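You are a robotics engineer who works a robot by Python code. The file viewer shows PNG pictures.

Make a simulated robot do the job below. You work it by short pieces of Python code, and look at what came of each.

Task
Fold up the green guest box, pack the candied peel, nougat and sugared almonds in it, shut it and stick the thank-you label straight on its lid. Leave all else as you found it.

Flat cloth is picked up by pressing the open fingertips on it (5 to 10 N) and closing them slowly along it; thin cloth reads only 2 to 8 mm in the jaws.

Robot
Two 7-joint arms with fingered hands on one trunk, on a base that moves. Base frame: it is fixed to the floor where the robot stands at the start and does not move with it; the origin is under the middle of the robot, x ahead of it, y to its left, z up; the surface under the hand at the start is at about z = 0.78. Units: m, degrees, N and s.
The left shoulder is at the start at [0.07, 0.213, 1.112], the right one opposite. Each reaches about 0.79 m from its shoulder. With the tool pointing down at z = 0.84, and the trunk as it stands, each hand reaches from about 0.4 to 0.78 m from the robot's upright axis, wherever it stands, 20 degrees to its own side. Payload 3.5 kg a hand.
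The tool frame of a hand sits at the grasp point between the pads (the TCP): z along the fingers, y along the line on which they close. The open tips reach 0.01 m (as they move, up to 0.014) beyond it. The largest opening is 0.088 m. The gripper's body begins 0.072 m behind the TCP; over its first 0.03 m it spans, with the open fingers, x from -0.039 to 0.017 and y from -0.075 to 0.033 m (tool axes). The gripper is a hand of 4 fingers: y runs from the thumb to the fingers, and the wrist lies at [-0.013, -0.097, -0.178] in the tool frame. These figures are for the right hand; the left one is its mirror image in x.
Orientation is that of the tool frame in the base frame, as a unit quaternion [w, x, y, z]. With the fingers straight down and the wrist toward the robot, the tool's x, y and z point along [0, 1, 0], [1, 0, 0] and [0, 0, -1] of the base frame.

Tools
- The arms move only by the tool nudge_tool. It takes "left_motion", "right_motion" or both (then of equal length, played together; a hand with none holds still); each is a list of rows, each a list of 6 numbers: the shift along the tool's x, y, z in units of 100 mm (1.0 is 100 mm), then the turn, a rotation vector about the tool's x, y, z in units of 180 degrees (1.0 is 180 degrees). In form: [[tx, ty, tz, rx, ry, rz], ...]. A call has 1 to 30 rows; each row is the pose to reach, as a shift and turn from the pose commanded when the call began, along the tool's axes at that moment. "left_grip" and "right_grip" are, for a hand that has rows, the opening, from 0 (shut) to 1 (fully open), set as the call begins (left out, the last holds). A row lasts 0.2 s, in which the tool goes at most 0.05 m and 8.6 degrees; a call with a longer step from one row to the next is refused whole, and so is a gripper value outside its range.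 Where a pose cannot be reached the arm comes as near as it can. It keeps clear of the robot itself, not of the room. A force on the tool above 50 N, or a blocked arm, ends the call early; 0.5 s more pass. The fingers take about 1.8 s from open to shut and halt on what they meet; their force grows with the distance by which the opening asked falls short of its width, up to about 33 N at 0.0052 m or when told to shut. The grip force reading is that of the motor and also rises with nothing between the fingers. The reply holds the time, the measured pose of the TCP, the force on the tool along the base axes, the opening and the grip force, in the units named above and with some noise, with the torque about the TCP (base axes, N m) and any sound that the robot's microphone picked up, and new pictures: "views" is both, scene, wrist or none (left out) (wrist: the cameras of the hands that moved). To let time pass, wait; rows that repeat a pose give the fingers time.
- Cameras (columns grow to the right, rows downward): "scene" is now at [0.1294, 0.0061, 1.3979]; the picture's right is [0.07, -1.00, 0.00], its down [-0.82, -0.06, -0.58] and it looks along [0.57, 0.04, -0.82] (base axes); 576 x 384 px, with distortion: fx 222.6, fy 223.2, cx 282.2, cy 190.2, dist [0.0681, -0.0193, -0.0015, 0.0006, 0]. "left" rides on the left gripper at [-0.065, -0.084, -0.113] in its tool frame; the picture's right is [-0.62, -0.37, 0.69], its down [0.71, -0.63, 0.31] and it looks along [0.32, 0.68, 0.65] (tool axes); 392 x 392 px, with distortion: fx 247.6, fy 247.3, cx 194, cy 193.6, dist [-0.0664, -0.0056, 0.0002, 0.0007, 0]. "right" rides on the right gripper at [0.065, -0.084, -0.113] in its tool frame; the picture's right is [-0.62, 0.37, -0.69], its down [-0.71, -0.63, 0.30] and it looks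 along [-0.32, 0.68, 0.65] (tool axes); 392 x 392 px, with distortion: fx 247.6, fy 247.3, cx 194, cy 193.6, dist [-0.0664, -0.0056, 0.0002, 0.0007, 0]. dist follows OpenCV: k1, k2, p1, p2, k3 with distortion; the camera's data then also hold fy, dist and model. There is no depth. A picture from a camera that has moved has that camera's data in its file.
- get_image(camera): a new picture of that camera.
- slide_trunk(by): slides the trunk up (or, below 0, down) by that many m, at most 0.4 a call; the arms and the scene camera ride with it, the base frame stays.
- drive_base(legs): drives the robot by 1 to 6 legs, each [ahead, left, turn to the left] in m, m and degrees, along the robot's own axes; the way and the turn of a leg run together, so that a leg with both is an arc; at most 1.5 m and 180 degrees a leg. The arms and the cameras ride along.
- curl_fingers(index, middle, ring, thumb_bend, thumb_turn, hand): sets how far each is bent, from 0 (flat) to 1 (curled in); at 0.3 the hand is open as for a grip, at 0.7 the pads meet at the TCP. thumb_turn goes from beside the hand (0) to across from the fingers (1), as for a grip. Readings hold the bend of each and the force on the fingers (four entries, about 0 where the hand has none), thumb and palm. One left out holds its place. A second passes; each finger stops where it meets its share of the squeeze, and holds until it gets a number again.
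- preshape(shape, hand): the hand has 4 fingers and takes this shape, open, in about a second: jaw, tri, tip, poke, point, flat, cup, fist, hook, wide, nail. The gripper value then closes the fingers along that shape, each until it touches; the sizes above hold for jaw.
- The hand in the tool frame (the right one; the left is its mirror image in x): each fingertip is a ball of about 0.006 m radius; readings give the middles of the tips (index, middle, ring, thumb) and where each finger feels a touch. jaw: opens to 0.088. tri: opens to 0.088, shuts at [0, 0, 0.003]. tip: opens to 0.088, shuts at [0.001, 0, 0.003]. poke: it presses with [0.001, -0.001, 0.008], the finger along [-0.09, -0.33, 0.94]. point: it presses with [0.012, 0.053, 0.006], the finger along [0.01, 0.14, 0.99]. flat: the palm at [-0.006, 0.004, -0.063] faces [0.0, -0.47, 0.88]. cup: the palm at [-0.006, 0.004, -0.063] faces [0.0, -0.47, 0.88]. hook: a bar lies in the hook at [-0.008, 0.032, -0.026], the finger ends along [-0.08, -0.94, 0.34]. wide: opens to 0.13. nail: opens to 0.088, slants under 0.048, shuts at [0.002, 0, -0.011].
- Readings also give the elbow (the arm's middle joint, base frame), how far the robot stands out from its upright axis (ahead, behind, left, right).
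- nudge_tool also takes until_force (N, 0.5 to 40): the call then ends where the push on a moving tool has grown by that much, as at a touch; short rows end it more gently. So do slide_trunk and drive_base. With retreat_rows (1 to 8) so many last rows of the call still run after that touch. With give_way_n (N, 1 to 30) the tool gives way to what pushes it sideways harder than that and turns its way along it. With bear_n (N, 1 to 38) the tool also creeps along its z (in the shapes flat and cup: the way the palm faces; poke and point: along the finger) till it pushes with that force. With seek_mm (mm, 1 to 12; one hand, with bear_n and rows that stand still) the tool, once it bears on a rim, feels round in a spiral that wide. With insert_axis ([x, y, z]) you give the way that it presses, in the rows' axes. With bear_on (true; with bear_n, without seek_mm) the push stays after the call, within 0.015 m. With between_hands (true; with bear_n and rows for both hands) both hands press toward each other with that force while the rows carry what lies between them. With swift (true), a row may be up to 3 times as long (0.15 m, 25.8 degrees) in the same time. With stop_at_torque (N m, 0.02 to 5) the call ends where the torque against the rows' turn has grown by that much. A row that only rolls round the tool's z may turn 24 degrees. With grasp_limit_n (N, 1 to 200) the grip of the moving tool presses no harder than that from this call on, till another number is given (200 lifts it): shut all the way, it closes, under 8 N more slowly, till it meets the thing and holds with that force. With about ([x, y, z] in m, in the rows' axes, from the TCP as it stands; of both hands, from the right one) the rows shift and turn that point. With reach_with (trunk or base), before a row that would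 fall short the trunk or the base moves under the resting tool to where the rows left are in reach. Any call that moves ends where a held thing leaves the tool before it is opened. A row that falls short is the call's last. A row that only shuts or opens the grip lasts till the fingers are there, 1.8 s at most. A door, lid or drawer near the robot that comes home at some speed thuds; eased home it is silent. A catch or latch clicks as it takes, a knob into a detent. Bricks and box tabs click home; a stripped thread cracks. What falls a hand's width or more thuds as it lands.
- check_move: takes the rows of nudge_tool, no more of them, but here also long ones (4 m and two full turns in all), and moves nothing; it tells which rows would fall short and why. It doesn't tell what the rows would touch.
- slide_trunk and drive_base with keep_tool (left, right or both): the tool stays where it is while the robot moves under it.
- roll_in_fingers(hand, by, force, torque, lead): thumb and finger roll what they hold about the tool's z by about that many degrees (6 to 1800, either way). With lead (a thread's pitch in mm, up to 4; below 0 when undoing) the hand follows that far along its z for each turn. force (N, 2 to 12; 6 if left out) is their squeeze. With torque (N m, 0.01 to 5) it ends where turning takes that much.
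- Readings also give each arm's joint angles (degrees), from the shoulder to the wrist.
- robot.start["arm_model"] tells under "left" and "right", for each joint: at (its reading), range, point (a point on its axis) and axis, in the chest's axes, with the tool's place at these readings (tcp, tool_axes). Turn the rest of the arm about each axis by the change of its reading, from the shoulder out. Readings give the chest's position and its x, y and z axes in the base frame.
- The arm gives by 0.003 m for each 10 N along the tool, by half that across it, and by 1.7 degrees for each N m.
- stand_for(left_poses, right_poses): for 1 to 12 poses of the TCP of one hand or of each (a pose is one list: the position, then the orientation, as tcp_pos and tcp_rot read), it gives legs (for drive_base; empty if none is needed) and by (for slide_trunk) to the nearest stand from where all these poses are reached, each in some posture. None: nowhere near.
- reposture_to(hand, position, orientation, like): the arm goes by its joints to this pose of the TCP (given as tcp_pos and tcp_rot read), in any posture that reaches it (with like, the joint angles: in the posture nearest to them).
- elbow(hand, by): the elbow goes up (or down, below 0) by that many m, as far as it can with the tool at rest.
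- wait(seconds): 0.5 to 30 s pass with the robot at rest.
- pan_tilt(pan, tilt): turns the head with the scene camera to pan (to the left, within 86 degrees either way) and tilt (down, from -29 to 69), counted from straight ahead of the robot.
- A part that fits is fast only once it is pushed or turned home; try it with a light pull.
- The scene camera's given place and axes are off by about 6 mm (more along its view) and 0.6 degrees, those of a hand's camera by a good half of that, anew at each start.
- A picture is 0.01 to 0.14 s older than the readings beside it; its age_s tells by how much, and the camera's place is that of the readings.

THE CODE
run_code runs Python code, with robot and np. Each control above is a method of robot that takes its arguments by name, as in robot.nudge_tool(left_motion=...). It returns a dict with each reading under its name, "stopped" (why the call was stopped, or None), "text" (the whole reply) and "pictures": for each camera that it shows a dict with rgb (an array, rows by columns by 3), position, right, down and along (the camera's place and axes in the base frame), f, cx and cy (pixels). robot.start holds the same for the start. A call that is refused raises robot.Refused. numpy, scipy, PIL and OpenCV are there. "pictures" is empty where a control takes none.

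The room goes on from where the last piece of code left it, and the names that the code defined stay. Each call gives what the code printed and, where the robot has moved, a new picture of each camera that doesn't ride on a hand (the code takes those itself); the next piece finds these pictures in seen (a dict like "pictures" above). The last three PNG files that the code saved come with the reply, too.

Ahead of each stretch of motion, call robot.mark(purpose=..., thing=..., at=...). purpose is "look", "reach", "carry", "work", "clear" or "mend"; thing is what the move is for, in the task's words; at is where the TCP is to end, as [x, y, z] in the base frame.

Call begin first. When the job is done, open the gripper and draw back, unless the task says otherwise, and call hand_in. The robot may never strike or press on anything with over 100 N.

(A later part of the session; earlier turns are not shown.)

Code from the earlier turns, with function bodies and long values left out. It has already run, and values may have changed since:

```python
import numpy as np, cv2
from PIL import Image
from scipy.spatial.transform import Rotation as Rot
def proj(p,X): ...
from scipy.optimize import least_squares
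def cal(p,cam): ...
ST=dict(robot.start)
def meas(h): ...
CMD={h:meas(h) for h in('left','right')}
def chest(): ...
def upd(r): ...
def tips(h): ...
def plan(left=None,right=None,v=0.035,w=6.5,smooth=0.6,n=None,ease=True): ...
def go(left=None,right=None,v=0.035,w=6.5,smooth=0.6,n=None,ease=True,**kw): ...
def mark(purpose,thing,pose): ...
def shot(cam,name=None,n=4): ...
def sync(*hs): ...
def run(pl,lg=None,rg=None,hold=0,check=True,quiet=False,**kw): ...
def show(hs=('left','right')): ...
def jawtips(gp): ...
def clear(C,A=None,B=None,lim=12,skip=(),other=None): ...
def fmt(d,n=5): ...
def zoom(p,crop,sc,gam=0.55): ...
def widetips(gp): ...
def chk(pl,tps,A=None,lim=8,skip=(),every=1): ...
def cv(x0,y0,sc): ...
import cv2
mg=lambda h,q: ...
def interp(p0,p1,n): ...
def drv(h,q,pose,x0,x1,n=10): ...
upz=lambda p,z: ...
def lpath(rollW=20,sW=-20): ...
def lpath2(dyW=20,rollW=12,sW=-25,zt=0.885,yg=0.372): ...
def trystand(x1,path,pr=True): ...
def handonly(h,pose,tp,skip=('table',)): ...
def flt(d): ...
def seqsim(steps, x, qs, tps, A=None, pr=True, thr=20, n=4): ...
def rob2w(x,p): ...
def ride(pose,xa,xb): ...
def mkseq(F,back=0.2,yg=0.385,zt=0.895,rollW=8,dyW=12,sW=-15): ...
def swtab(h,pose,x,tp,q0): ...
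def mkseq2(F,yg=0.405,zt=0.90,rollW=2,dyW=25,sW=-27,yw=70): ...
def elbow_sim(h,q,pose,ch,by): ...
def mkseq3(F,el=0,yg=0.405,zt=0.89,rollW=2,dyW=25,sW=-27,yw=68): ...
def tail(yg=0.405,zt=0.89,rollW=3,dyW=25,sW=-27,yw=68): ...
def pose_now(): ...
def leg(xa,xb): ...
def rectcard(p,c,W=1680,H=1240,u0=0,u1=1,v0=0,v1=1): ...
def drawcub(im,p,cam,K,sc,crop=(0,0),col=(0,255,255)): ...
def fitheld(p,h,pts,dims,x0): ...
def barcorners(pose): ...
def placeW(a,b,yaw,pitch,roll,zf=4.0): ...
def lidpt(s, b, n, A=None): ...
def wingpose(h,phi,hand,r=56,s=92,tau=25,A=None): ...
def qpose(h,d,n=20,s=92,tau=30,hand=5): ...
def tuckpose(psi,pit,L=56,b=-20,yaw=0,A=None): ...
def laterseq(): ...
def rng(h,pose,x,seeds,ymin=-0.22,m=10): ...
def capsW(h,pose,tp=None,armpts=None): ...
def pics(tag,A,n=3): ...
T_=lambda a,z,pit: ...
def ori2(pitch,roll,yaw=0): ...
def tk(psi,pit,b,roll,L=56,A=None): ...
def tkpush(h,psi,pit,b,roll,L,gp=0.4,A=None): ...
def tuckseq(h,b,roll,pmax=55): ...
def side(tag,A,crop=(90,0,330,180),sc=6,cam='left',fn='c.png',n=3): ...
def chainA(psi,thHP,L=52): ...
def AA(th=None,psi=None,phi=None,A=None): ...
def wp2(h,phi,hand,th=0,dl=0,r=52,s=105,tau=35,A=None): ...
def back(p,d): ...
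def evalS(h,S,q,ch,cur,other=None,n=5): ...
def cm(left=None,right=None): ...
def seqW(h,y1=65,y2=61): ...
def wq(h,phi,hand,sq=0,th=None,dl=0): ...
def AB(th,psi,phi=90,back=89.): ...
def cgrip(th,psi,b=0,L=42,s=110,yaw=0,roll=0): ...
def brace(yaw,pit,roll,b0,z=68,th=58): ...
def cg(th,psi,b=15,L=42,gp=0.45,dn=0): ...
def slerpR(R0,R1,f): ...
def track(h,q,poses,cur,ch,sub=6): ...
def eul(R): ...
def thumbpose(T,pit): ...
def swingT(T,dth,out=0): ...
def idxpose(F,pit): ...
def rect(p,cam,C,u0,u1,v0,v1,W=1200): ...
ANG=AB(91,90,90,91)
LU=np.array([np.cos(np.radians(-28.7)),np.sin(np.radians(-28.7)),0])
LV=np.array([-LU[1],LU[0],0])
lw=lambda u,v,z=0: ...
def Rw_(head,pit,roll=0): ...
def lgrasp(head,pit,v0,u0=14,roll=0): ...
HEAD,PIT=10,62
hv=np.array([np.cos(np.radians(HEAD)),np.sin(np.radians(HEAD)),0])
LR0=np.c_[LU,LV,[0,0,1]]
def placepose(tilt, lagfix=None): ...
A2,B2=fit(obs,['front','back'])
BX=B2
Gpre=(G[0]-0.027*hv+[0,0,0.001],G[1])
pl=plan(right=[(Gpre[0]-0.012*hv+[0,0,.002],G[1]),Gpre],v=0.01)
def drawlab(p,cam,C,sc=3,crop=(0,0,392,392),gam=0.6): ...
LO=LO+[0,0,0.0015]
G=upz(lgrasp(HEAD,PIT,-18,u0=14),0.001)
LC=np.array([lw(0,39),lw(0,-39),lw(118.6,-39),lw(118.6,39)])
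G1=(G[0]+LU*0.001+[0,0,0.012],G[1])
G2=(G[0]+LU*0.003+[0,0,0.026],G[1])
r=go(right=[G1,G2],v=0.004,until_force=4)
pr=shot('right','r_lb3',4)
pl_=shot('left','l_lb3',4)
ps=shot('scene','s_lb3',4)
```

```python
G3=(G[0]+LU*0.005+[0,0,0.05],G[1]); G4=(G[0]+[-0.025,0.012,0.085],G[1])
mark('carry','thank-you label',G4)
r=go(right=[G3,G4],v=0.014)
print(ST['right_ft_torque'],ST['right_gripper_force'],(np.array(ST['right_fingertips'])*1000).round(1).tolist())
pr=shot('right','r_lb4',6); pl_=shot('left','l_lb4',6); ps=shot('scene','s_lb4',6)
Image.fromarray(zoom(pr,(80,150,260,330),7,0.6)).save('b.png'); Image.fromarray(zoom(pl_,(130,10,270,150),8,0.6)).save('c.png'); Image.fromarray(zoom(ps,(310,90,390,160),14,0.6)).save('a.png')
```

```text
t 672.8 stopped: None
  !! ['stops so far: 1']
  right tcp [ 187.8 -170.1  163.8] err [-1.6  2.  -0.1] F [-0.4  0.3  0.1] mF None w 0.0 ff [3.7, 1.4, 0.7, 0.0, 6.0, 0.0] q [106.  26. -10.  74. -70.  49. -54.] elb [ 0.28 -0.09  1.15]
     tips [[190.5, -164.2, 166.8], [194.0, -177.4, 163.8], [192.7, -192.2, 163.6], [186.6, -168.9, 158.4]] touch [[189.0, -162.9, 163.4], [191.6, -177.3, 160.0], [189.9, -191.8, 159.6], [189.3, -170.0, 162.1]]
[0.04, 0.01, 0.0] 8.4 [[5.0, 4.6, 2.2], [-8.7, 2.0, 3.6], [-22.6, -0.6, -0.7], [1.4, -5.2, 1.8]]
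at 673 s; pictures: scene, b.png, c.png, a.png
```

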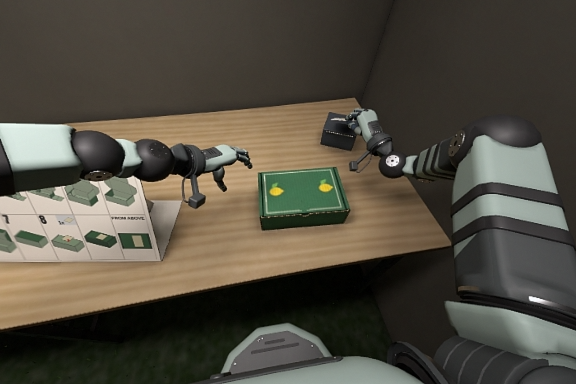

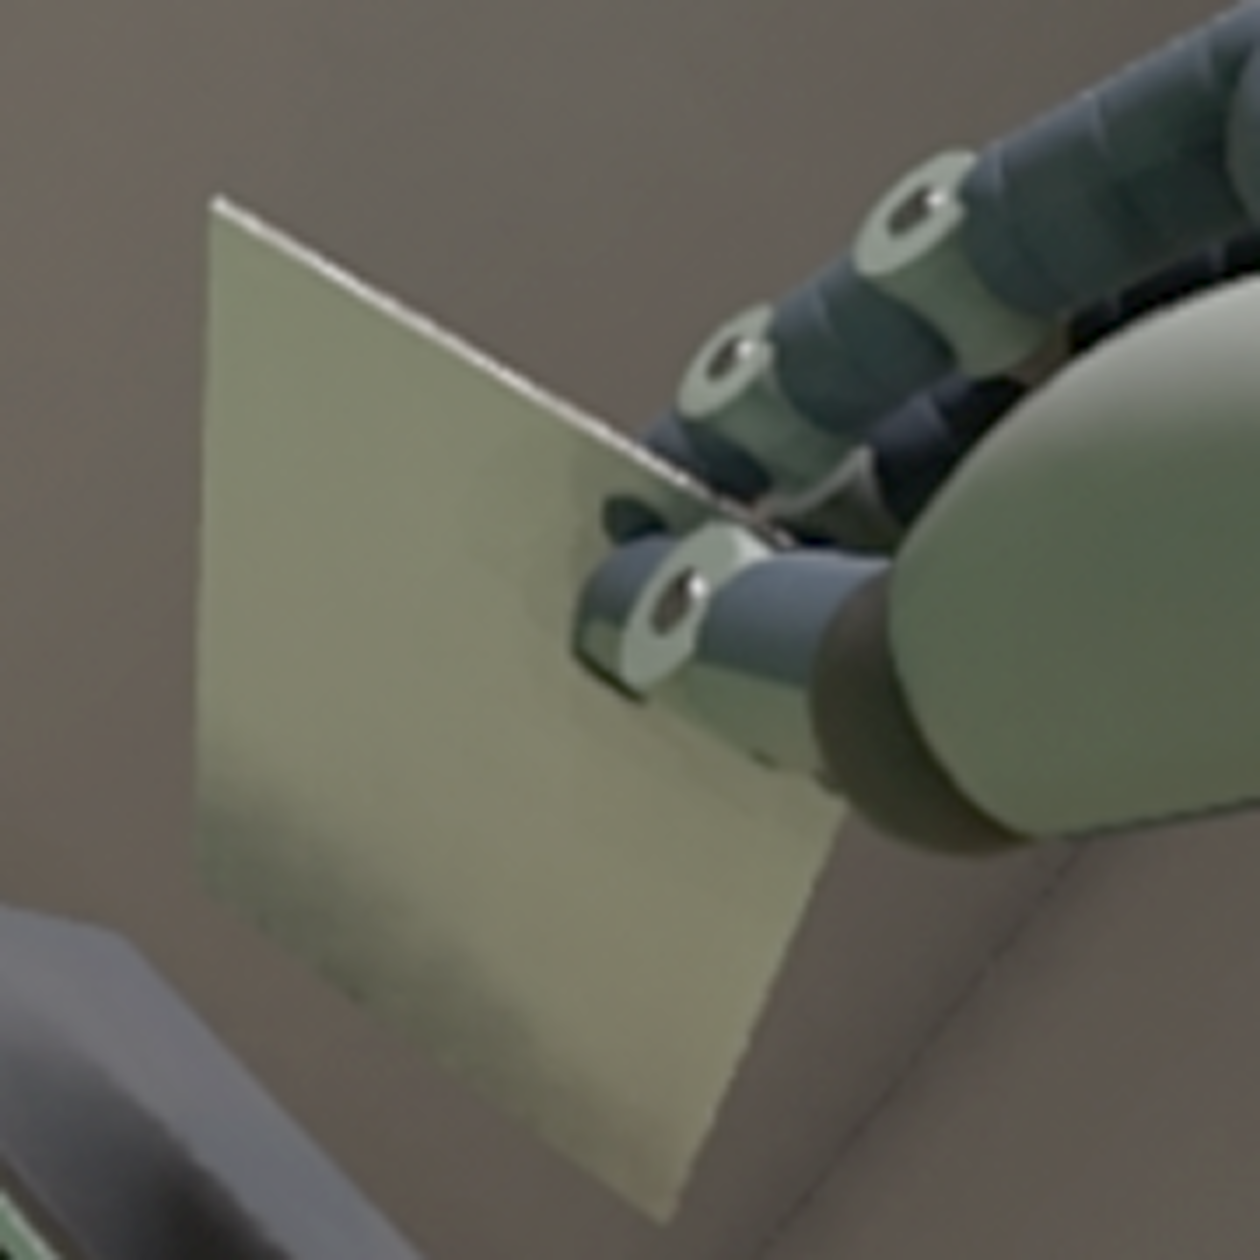

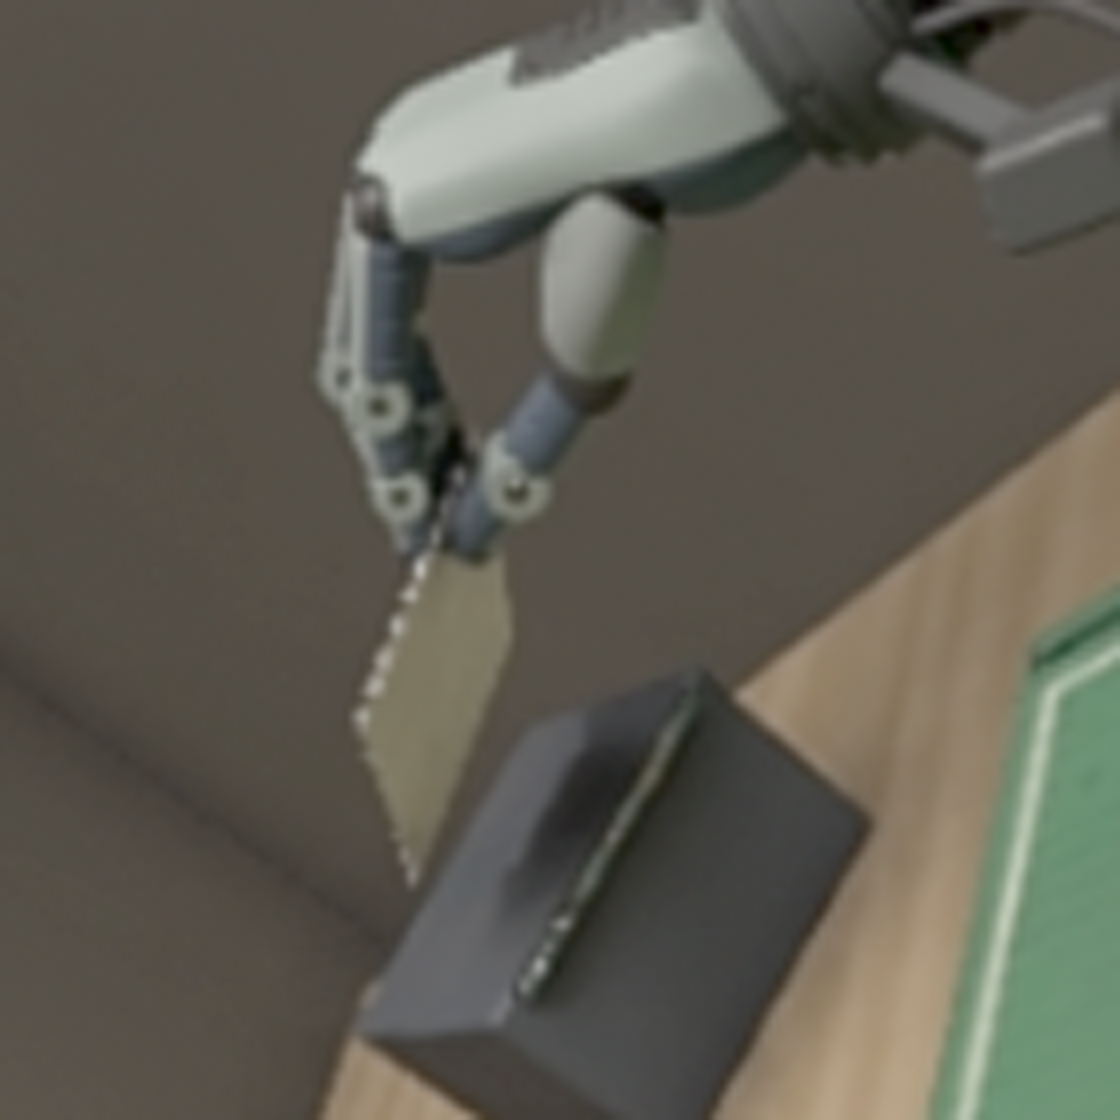

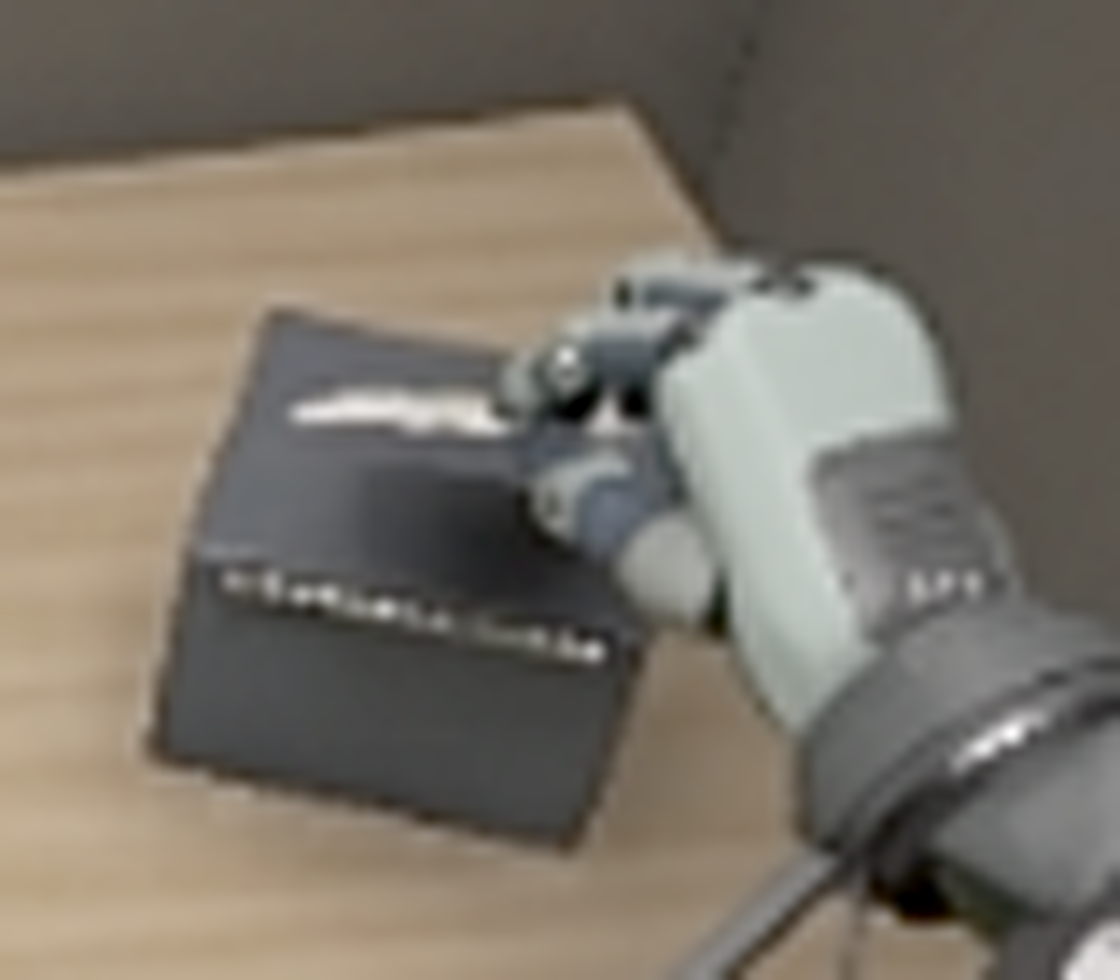

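```python
LL,LWd=118.0,78.0
LCs={'BL':(0,LWd/2),'BR':(0,-LWd/2),'TR':(LL,-LWd/2),'TL':(LL,LWd/2)}
def fitlab(obs,o0,R0,prior=0.002,quiet=False):
    cs=[cal(p,cam) for p,cam,k,uv in obs]
    def un(x): return o0+x[:3]/1000,Rot.from_rotvec(np.radians(x[3:])).as_matrix()@R0
    def res(x):
        o,R=un(x); return np.concatenate([proj(c,o+R@np.r_[LCs[k],0]/1000)[0]-np.array(uv) for c,(p,cam,k,uv) in zip(cs,obs)]+[x*prior])
    s=least_squares(res,np.zeros(6)); o,R=un(s.x)
    if not quiet: print('res',np.abs(s.fun[:2*len(obs)]).reshape(-1,2).max(1).round(1))
    return o,R
def labC(o,R): return np.array([o+R@np.r_[LCs[k],0]/1000 for k in('BL','BR','TR','TL')])
zr=cv(80,150,7); zl=cv(130,10,8)
obs=[(pr,'right','BL',zr(214,203)),(pr,'right','TL',zr(195,872)),(pr,'right','TR',zr(668,1226)),(pl_,'left','BL',zl(357,718)),(pl_,'left','TL',zl(413,887)),(pl_,'left','TR',zl(517,635))]
hp,hR=meas('right'); R0=LR0@Rot.from_euler('y',28,degrees=True).as_matrix(); o0=hp-R0@np.array([.011,-.018,0])
for sub in(obs,obs[:3]):
    o,R=fitlab(sub,o0,R0,0.002 if len(sub)>3 else 0.05)
    print('pinch in label',(R.T@(hp-o)*1000).round(1),'label ZYX',Rot.from_matrix(R).as_euler('ZYX',degrees=True).round(1),'axes in tool',(hR.T@R).T.round(3).tolist())
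o,R=fitlab(obs,o0,R0); INH=(hR.T@(o-hp),hR.T@R)
Image.fromarray(drawlab(pr,'right',labC(o,R),7,(80,150,260,330))).save('b.png'); Image.fromarray(drawlab(pl_,'left',labC(o,R),8,(130,10,270,150))).save('c.png');Image.fromarray(drawlab(ps,'scene',labC(o,R),14,(310,90,390,160))).save('a.png')
```

```text
res [0.7 0.7 0.4 1.1 0.6 1.1]
pinch in label [  9.3 -17.1   1.6] label ZYX [-32.1  29.6  -9.1] axes in tool [[-0.584, -0.127, 0.802], [0.785, 0.166, 0.597], [-0.209, 0.978, 0.003]]
res [0. 0. 0.]
pinch in label [  9.8 -15.8   2.8] label ZYX [-31.   29.   -8.9] axes in tool [[-0.575, -0.113, 0.81], [0.794, 0.162, 0.586], [-0.198, 0.98, -0.003]]
res [0.7 0.7 0.4 1.1 0.6 1.1]
at 673 s; pictures: b.png, c.png, a.png
```

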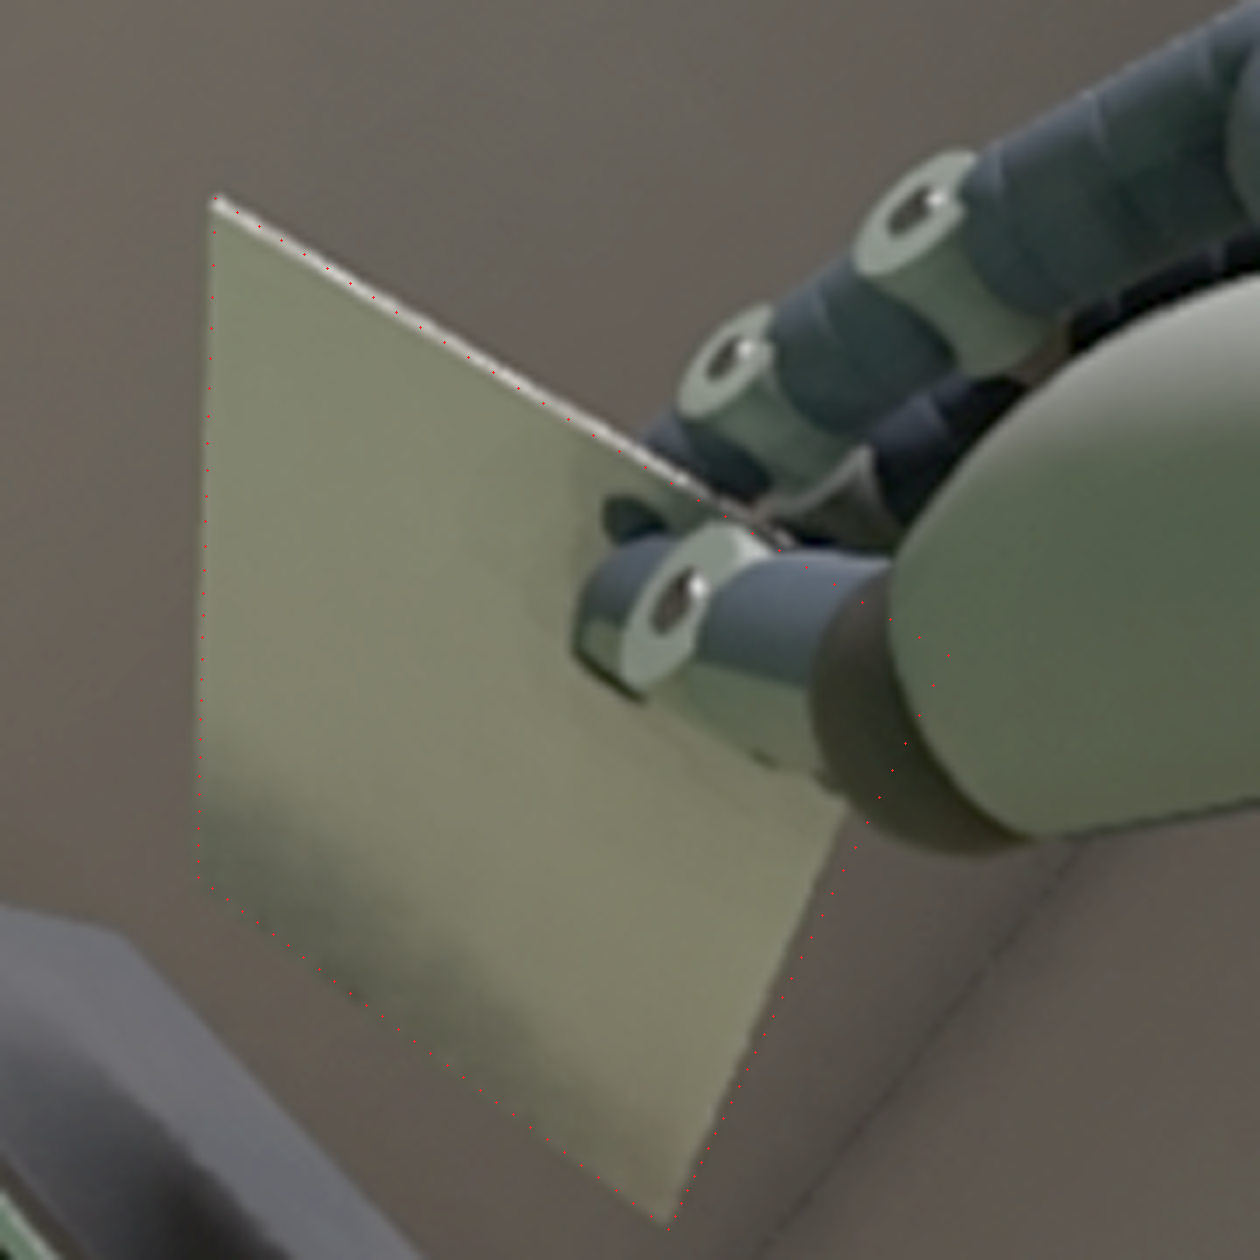

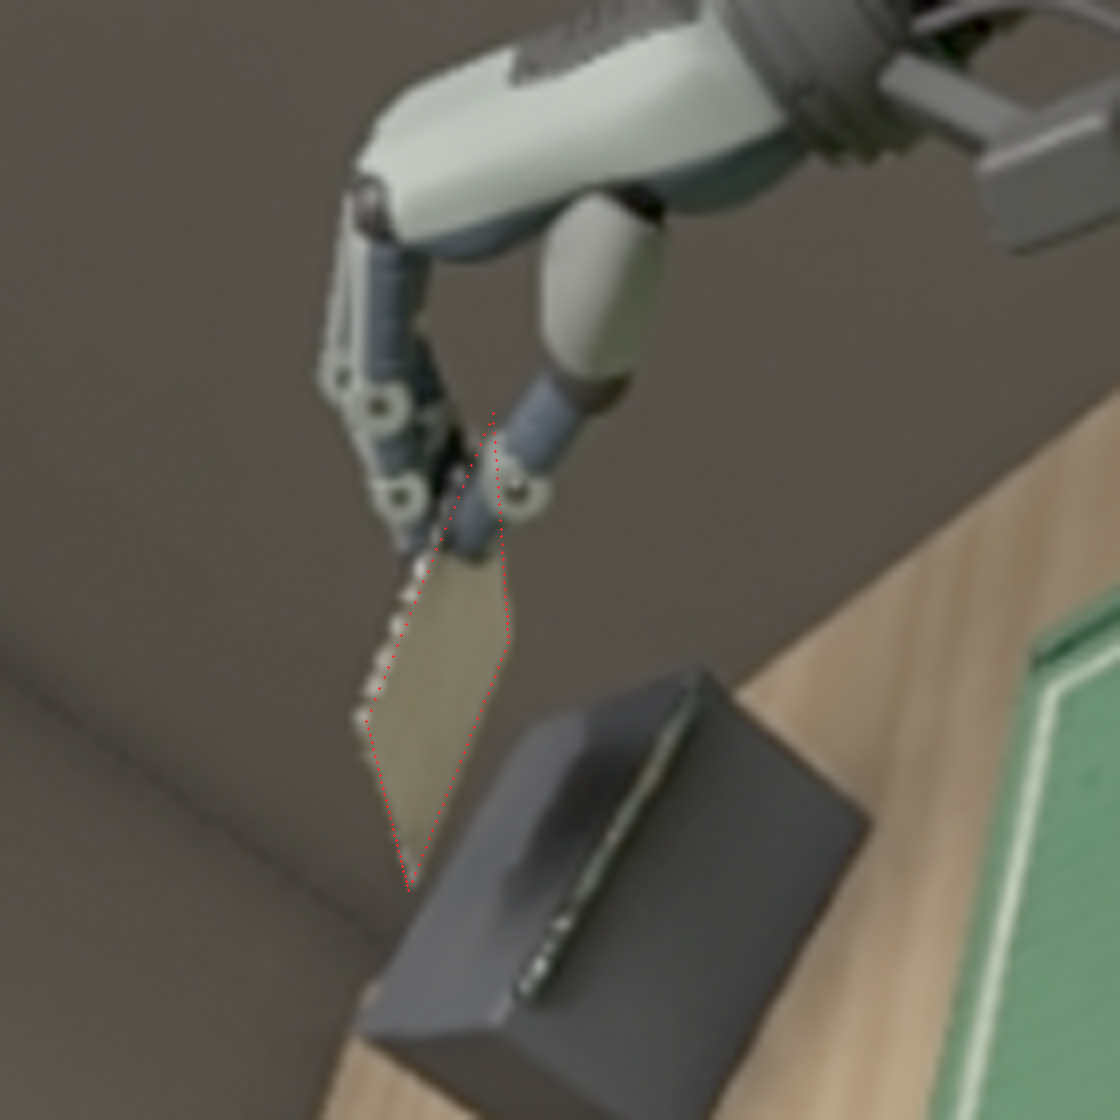

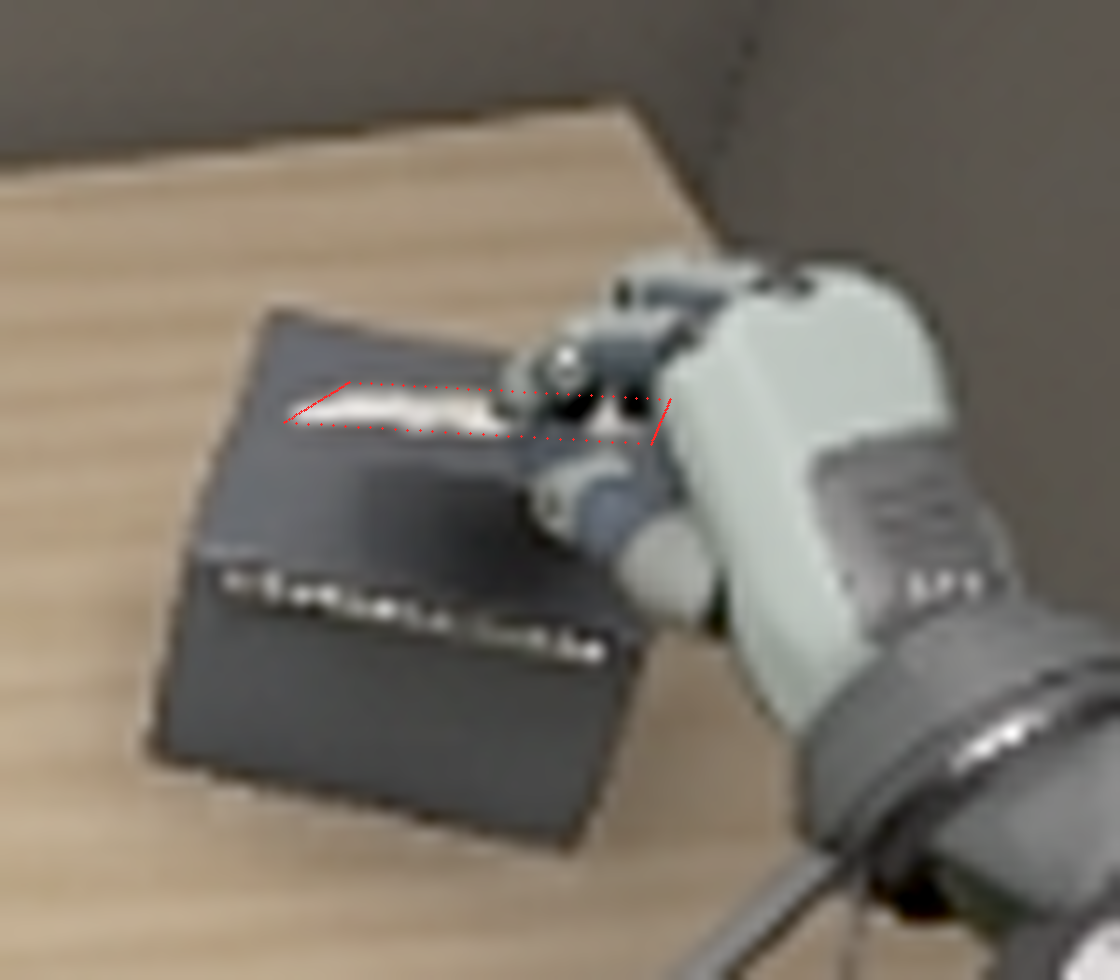

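```python
ZL=79.5
def labpose(tilt,h=0,da=0,db=0,dy=0):
    Rl=BX.R@Rot.from_euler('ZY',[dy,tilt],degrees=True).as_matrix(); far=BX.w(np.array([LL/2-0.5+da,-19+db,ZL+h])/1000)
    return far-Rl@np.array([LL/1000,0,0]),Rl
def handfor(lp): R=lp[1]@INH[1].T; return (lp[0]-R@INH[0],R)
HOV=handfor(labpose(24,9))
def labcaps(pose):
    C=labC(pose[0]+pose[1]@INH[0],pose[1]@INH[1]); return [(C[i],C[(i+1)%4],0.001,'label%d'%i) for i in range(4)]
mid=interp(CMD['right'],HOV,2)[0]; mid=(mid[0]+[0,-0.01,0.022],mid[1])
pl=plan(right=[mid,upz(HOV,.02),HOV],v=0.025,w=5); print(len(pl['right']))
ch=chest(); tpr=np.array(ST['right_fingertips'])*1000
ext=[handfor(labpose(24,0)),handfor(labpose(20,0))]
for i,(p,(q,e,pts)) in enumerate(zip(pl['right']+ext,track('right',np.array(ST['right_joint angles']),pl['right']+ext,CMD['right'],ch))):
    print(i,q.round().astype(int),round(e,4),pts[3].round(2),round(pts[3:6,1].min(),3),fmt(flt(clear(capsW('right',p,tpr,pts)+labcaps(p),ANG,None,25,('label',))),4))
cm(None,pl['right']+ext)
```

```text
13
0 [105  26 -10  75 -74  49 -57] 0.0 [ 0.28 -0.09  1.14] -0.168 standtop/label2:28 standtop/label3:28 standF/label3:37 bar/label3:38
1 [105  30  -5  80 -80  44 -67] 0.0 [ 0.27 -0.11  1.14] -0.165 standtop/label2:31 standtop/label3:31 standF/label2:32 standF/label3:32
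2 [105  37   2  86 -81  36 -77] 0.0002 [ 0.26 -0.13  1.14] -0.158 bar/label2:37 bar/label3:37
3 [104  42   8  92 -82  29 -85] 0.0002 [ 0.24 -0.15  1.13] -0.153 
4 [103  46  11  97 -82  24 -91] 0.0001 [ 0.23 -0.17  1.12] -0.167 
5 [102  50  15 102 -82  19 -96] 0.0001 [ 0.22 -0.18  1.12] -0.178 
6 [  99   52   18  106  -82   16 -101] 0.0001 [ 0.21 -0.19  1.11] -0.185 
7 [  96   54   21  109  -82   12 -106] 0.0001 [ 0.2  -0.19  1.1 ] -0.191 
8 [  93   56   24  113  -82    8 -110] 0.0001 [ 0.19 -0.2   1.09] -0.195 
9 [  89   57   26  116  -82    5 -114] 0.0001 [ 0.19 -0.2   1.08] -0.198 
10 [  86   58   29  119  -82    2 -118] 0.0001 [ 0.18 -0.2   1.07] -0.199 
11 [  81   58   32  119  -82   -1 -120] 0.0 [ 0.18 -0.2   1.05] -0.199 lid/label1:18 lid/label2:18 lid/label3:18 back/label2:24
12 [  77   58   35  117  -82   -2 -120] 0.0 [ 0.18 -0.2   1.04] -0.197 lid/label1:6 lid/label2:6 lid/label3:6 back/label2:18
13 [  74   57   37  115  -83   -3 -120] 0.0 [ 0.18 -0.2   1.03] -0.195 lid/label1:-1 lid/label3:-1 lid/label2:-1 back/label2:16
14 [  66   57   45  112  -83   -7 -122] 0.0001 [ 0.17 -0.19  1.01] -0.193 lid/label1:-1 lid/label3:-1 lid/label2:-1 back/label2:16
every row is in reach
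at 673 s; pictures: scene
```

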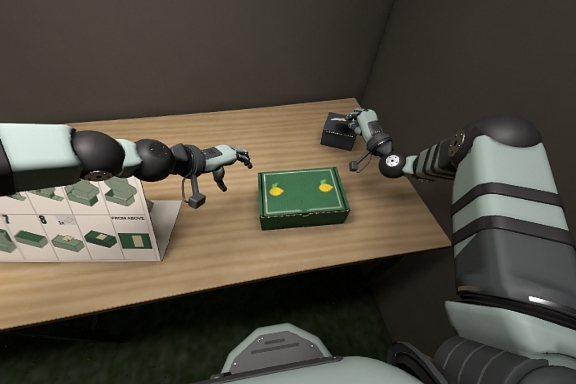

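```python
import inspect
from PIL import Image
ps=shot('scene','s_pre'); pr=shot('right','r_pre'); pL=shot('left','l_pre')
C=labC(meas('right')[0]+meas('right')[1]@INH[0],meas('right')[1]@INH[1])
Image.fromarray(drawlab(ps,'scene',C,sc=2,crop=(0,0,576,384))).save('a.png')
Image.fromarray(np.hstack([drawlab(pr,'right',C,sc=2),drawlab(pL,'left',C,sc=2)])).save('b.png')
show()
for p in pl['right']: print((BX.b(p[0])*1000).round(1), np.round(eul(p[1]),1))
```

```text
t 672.8 stopped: None
  !! ['stops so far: 1']
  left tcp [-10.1 170.  171.2] err [ 2.4  2.7 -1.4] F [-0.1  0.2  0.5] mF None w 0.0715 ff [0.1, 0.0, 0.0, 0.0, 0.0, 0.1] q [132.  34.  40. 116.   7.   4. -61.] elb [0.25 0.62 1.26]
     tips [[12.7, 135.5, 178.3], [22.9, 145.7, 180.1], [33.9, 155.4, 180.4], [-35.7, 200.2, 157.1]] touch None
  right tcp [ 187.8 -170.1  163.8] err [-1.6  2.  -0.1] F [-0.4  0.3  0.1] mF None w 0.0 ff [3.7, 1.4, 0.7, 0.0, 6.0, 0.0] q [106.  26. -10.  74. -70.  49. -54.] elb [ 0.28 -0.09  1.15]
     tips [[190.5, -164.2, 166.8], [194.0, -177.4, 163.8], [192.7, -192.2, 163.6], [186.6, -168.9, 158.4]] touch [[189.0, -162.9, 163.4], [191.6, -177.3, 160.0], [189.9, -191.8, 159.6], [189.3, -170.0, 162.1]]
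[ 177.7 -166.1  164.6] [16.  0. 62.]
[ 156.5 -155.3  166. ] [18.  1. 63.]
[ 135.3 -144.5  167.3] [20.  1. 64.]
[ 114.1 -133.7  168.6] [22.  1. 65.]
[  92.9 -122.9  169.9] [25.  2. 66.]
[  72.1 -111.4  170.1] [27.  2. 67.]
[ 52.3 -98.4 167.6] [29.  2. 67.]
[ 32.7 -85.2 164.8] [31.  2. 68.]
[ 13.1 -71.9 161.9] [33.  2. 69.]
[ -6.5 -58.7 159. ] [35.  3. 70.]
[-26.2 -45.5 156.2] [37.  3. 71.]
[-39.2 -36.7 146.2] [38.  3. 71.]
[-40.1 -36.1 134.1] [38.  3. 71.]
at 673 s; pictures: a.png, b.png
```

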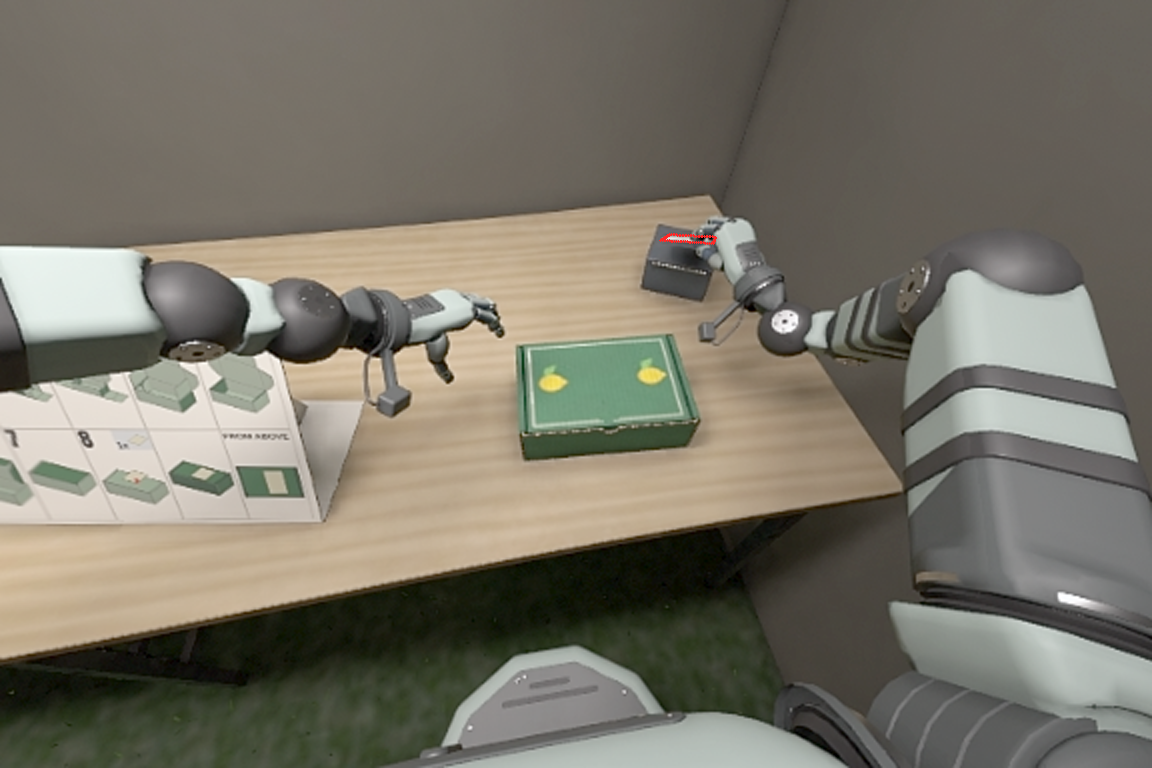

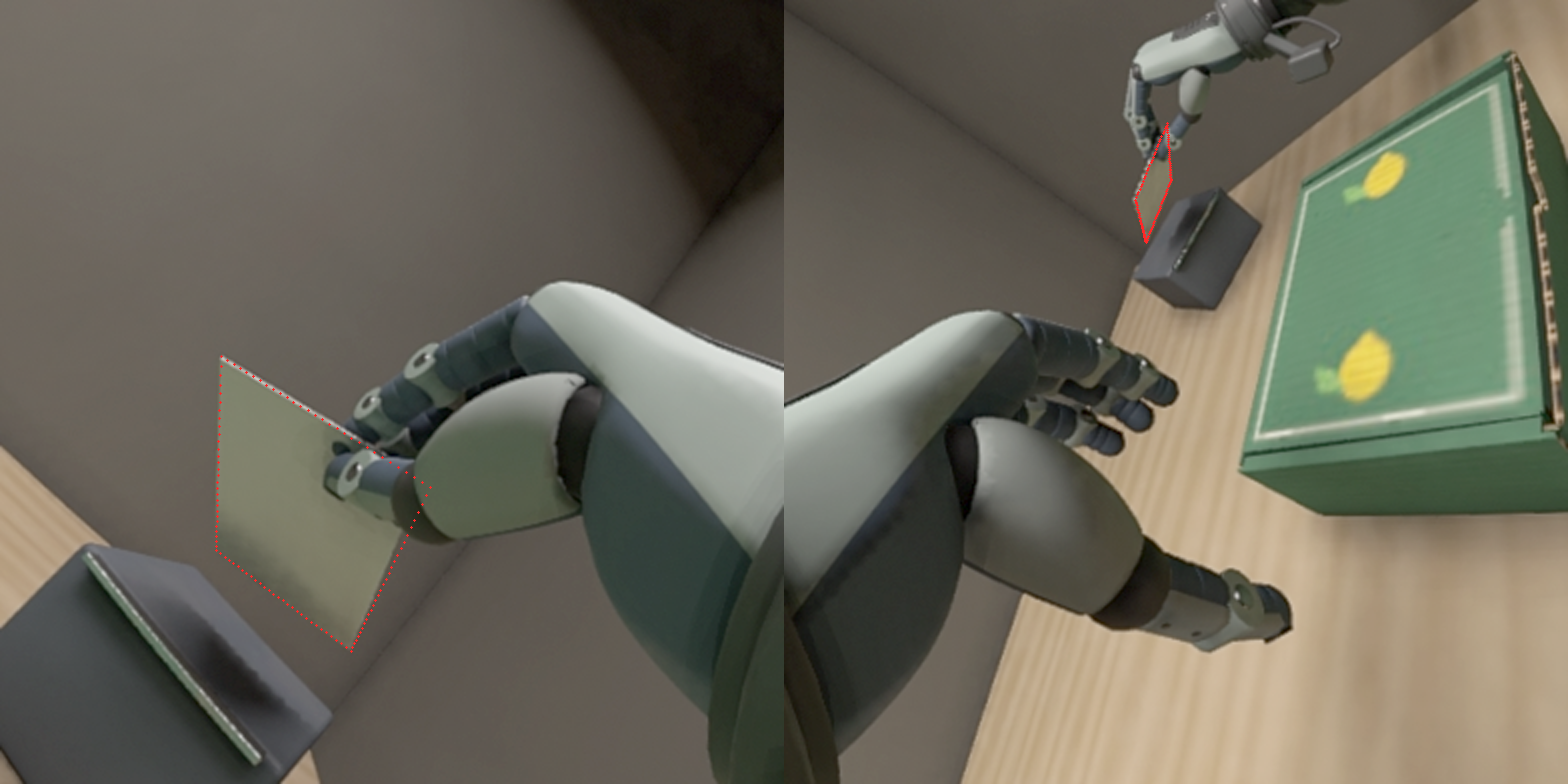

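```python
mark('carry','thank-you label',pl['right'][-1])
r=run(pl)
ps=shot('scene','s_hov'); pr=shot('right','r_hov'); pL=shot('left','l_hov')
C=labC(meas('right')[0]+meas('right')[1]@INH[0],meas('right')[1]@INH[1])
print((BX.b(C)*1000).round(1))
Image.fromarray(drawlab(ps,'scene',C,sc=6,crop=(230,130,430,280))).save('a.png')
Image.fromarray(drawlab(pr,'right',C,sc=3)).save('b.png')
Image.fromarray(drawlab(pL,'left',C,sc=3)).save('c.png')
```

```text
t 675.8 stopped: None
  !! ['stops so far: 1']
  right tcp [-40.9 -34.6 134.1] err [-0.8  1.4 -0. ] F [ 0.3  0.  -0.4] mF None w 0.0 ff [3.6, 1.5, 0.7, 0.1, 5.7, 0.1] q [  79.   56.   32.  118.  -84.   -1. -121.] elb [ 0.18 -0.2   1.04]
     tips [[-41.0, -28.6, 138.0], [-32.3, -39.0, 134.4], [-27.6, -52.9, 132.7], [-41.9, -33.3, 128.7]] touch [[-42.0, -27.6, 134.1], [-33.9, -39.4, 130.7], [-29.5, -53.6, 128.1], [-40.7, -33.7, 131.7]]
[[-50.   21.4 136.4]
 [-50.1 -56.6 136.5]
 [ 57.5 -56.7  88. ]
 [ 57.6  21.3  87.9]]
at 676 s; pictures: scene, a.png, b.png, c.png
```

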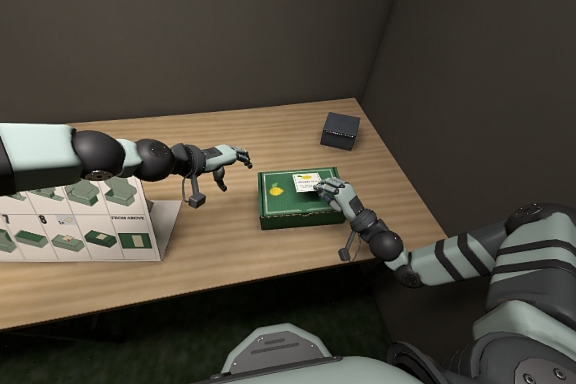

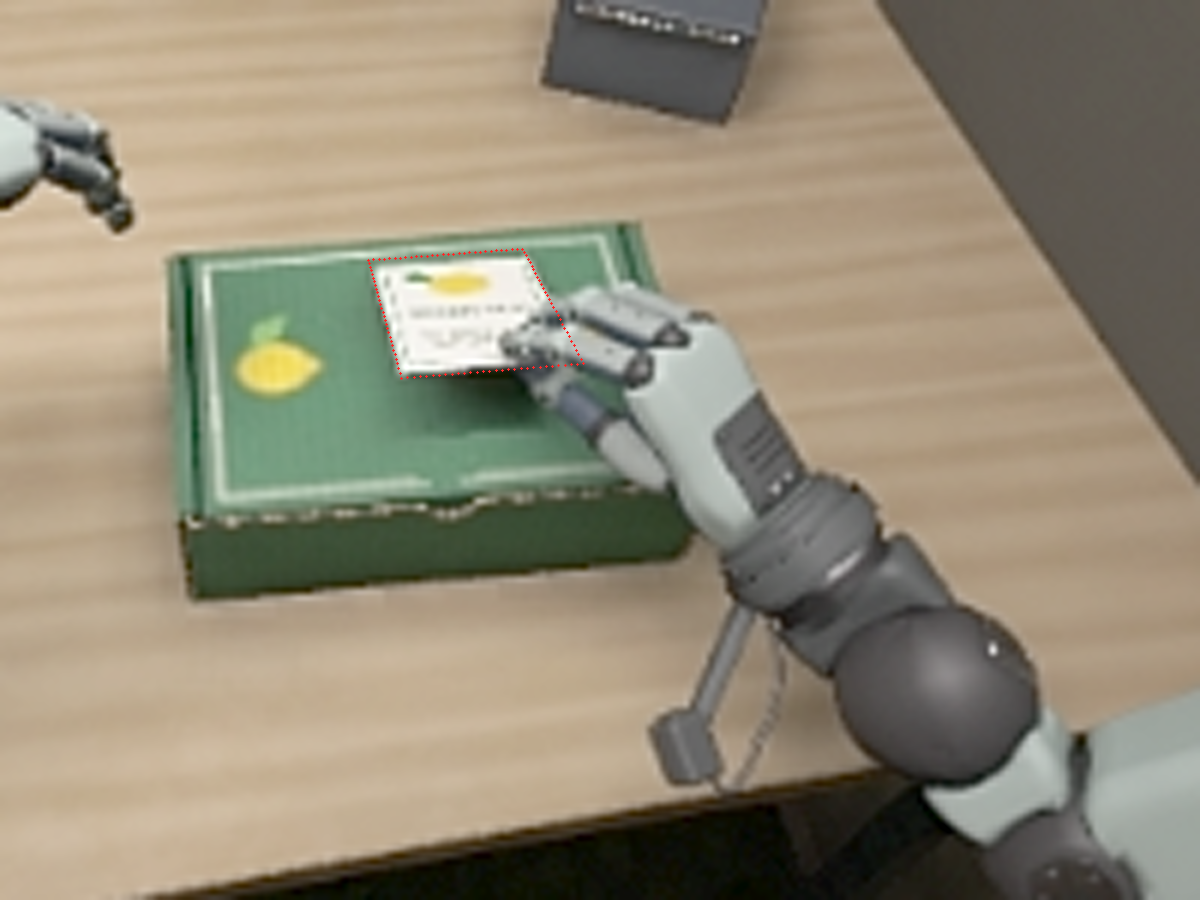

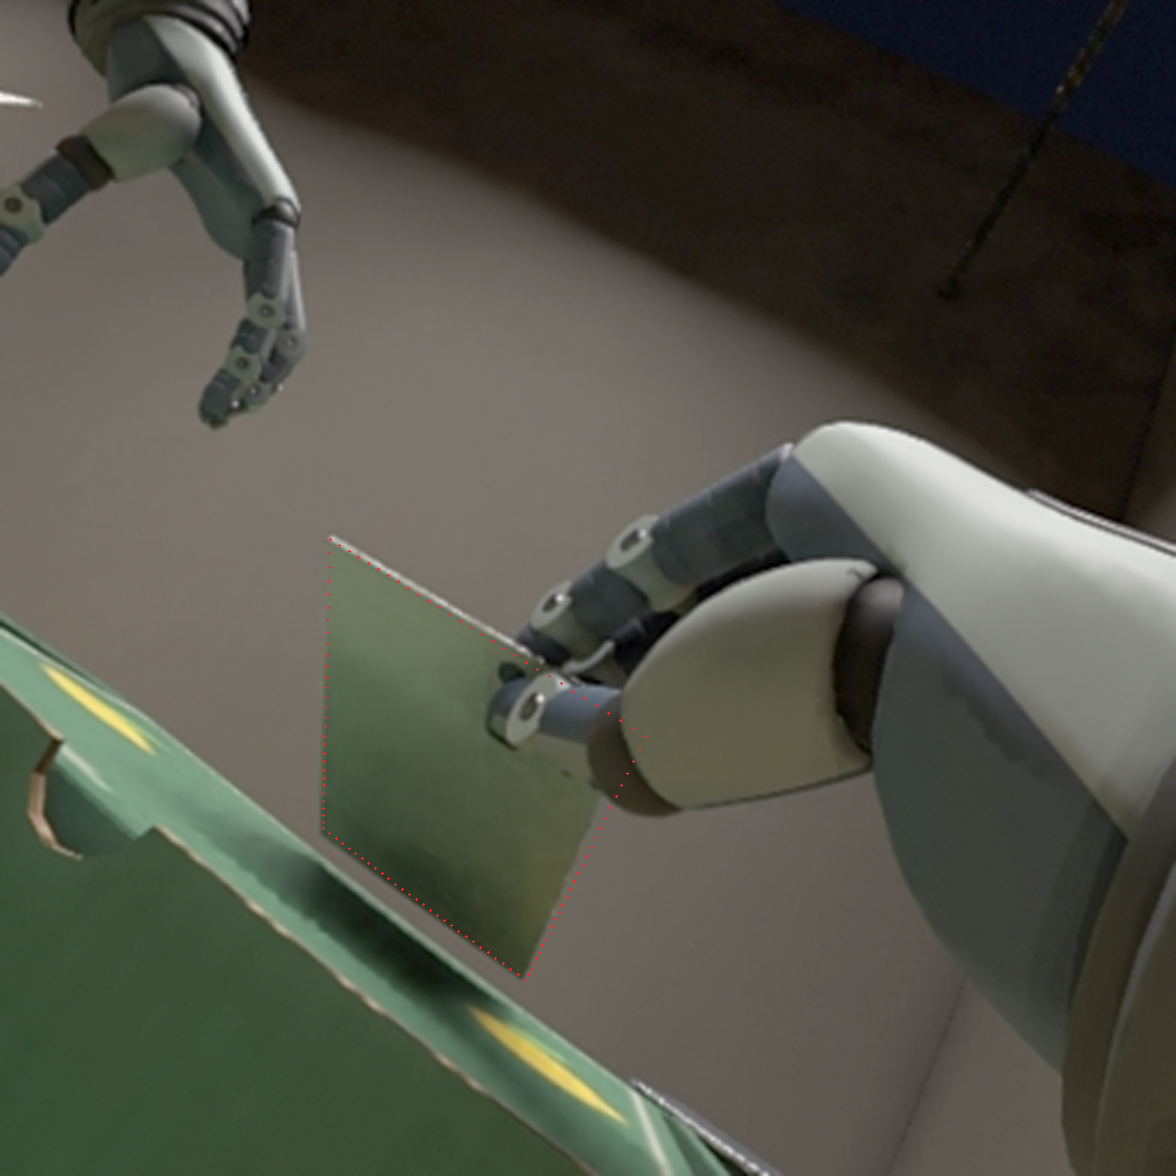

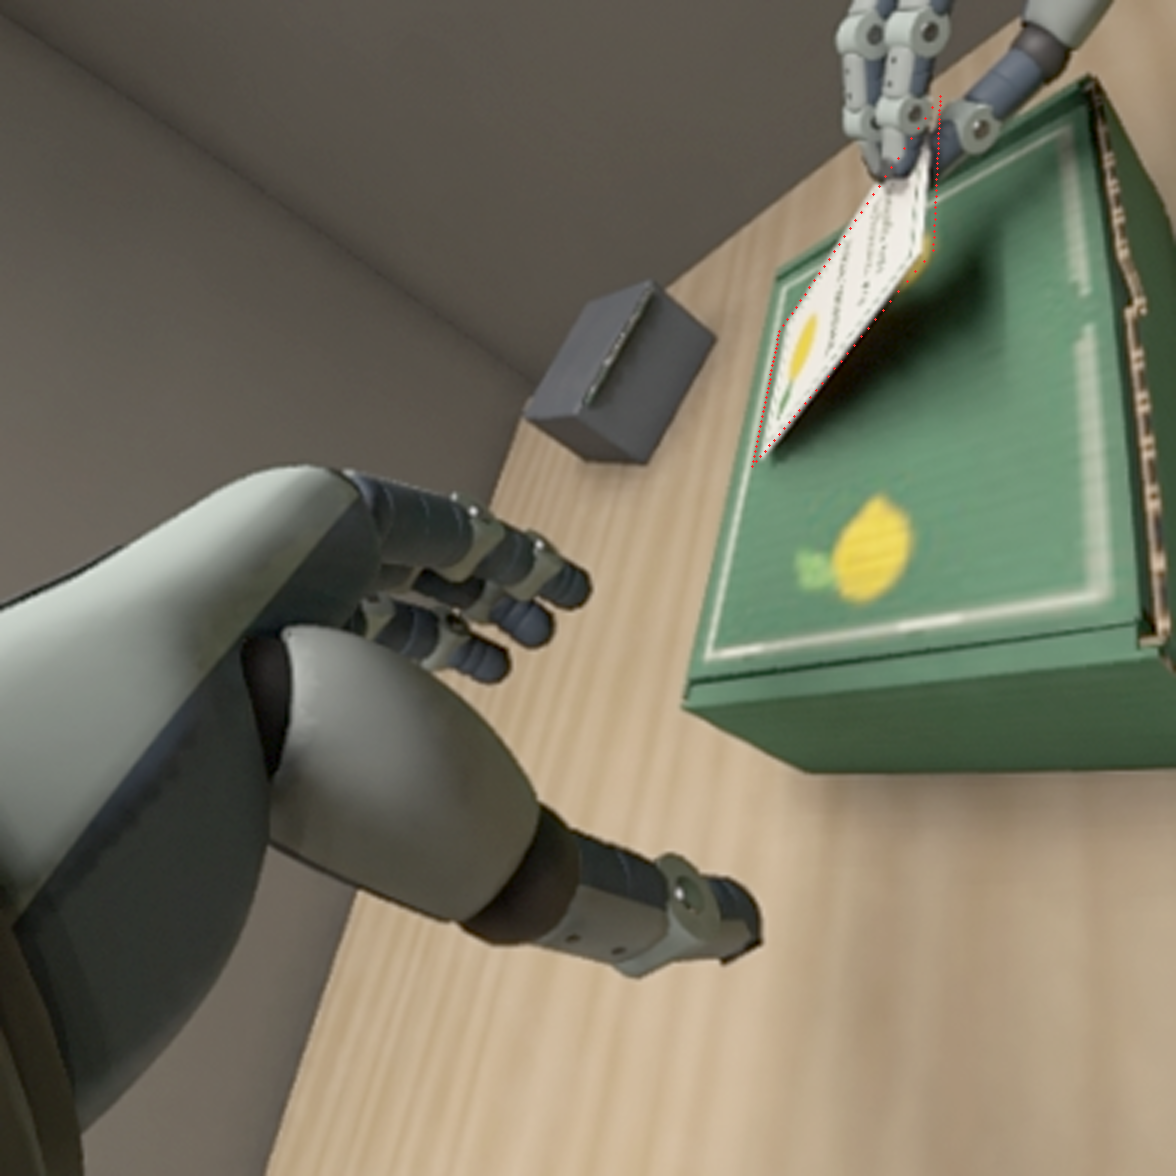

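```python
ps=shot('scene','s_hov',8); pL=shot('left','l_hov',8); pr=shot('right','r_hov',8)
Image.fromarray(zoom(ps,(250,160,350,235),12,0.8)).save('a.png')
Image.fromarray(zoom(pL,(220,10,392,240),6,0.9)).save('b.png')
```

```text
at 676 s; pictures: a.png, b.png
```

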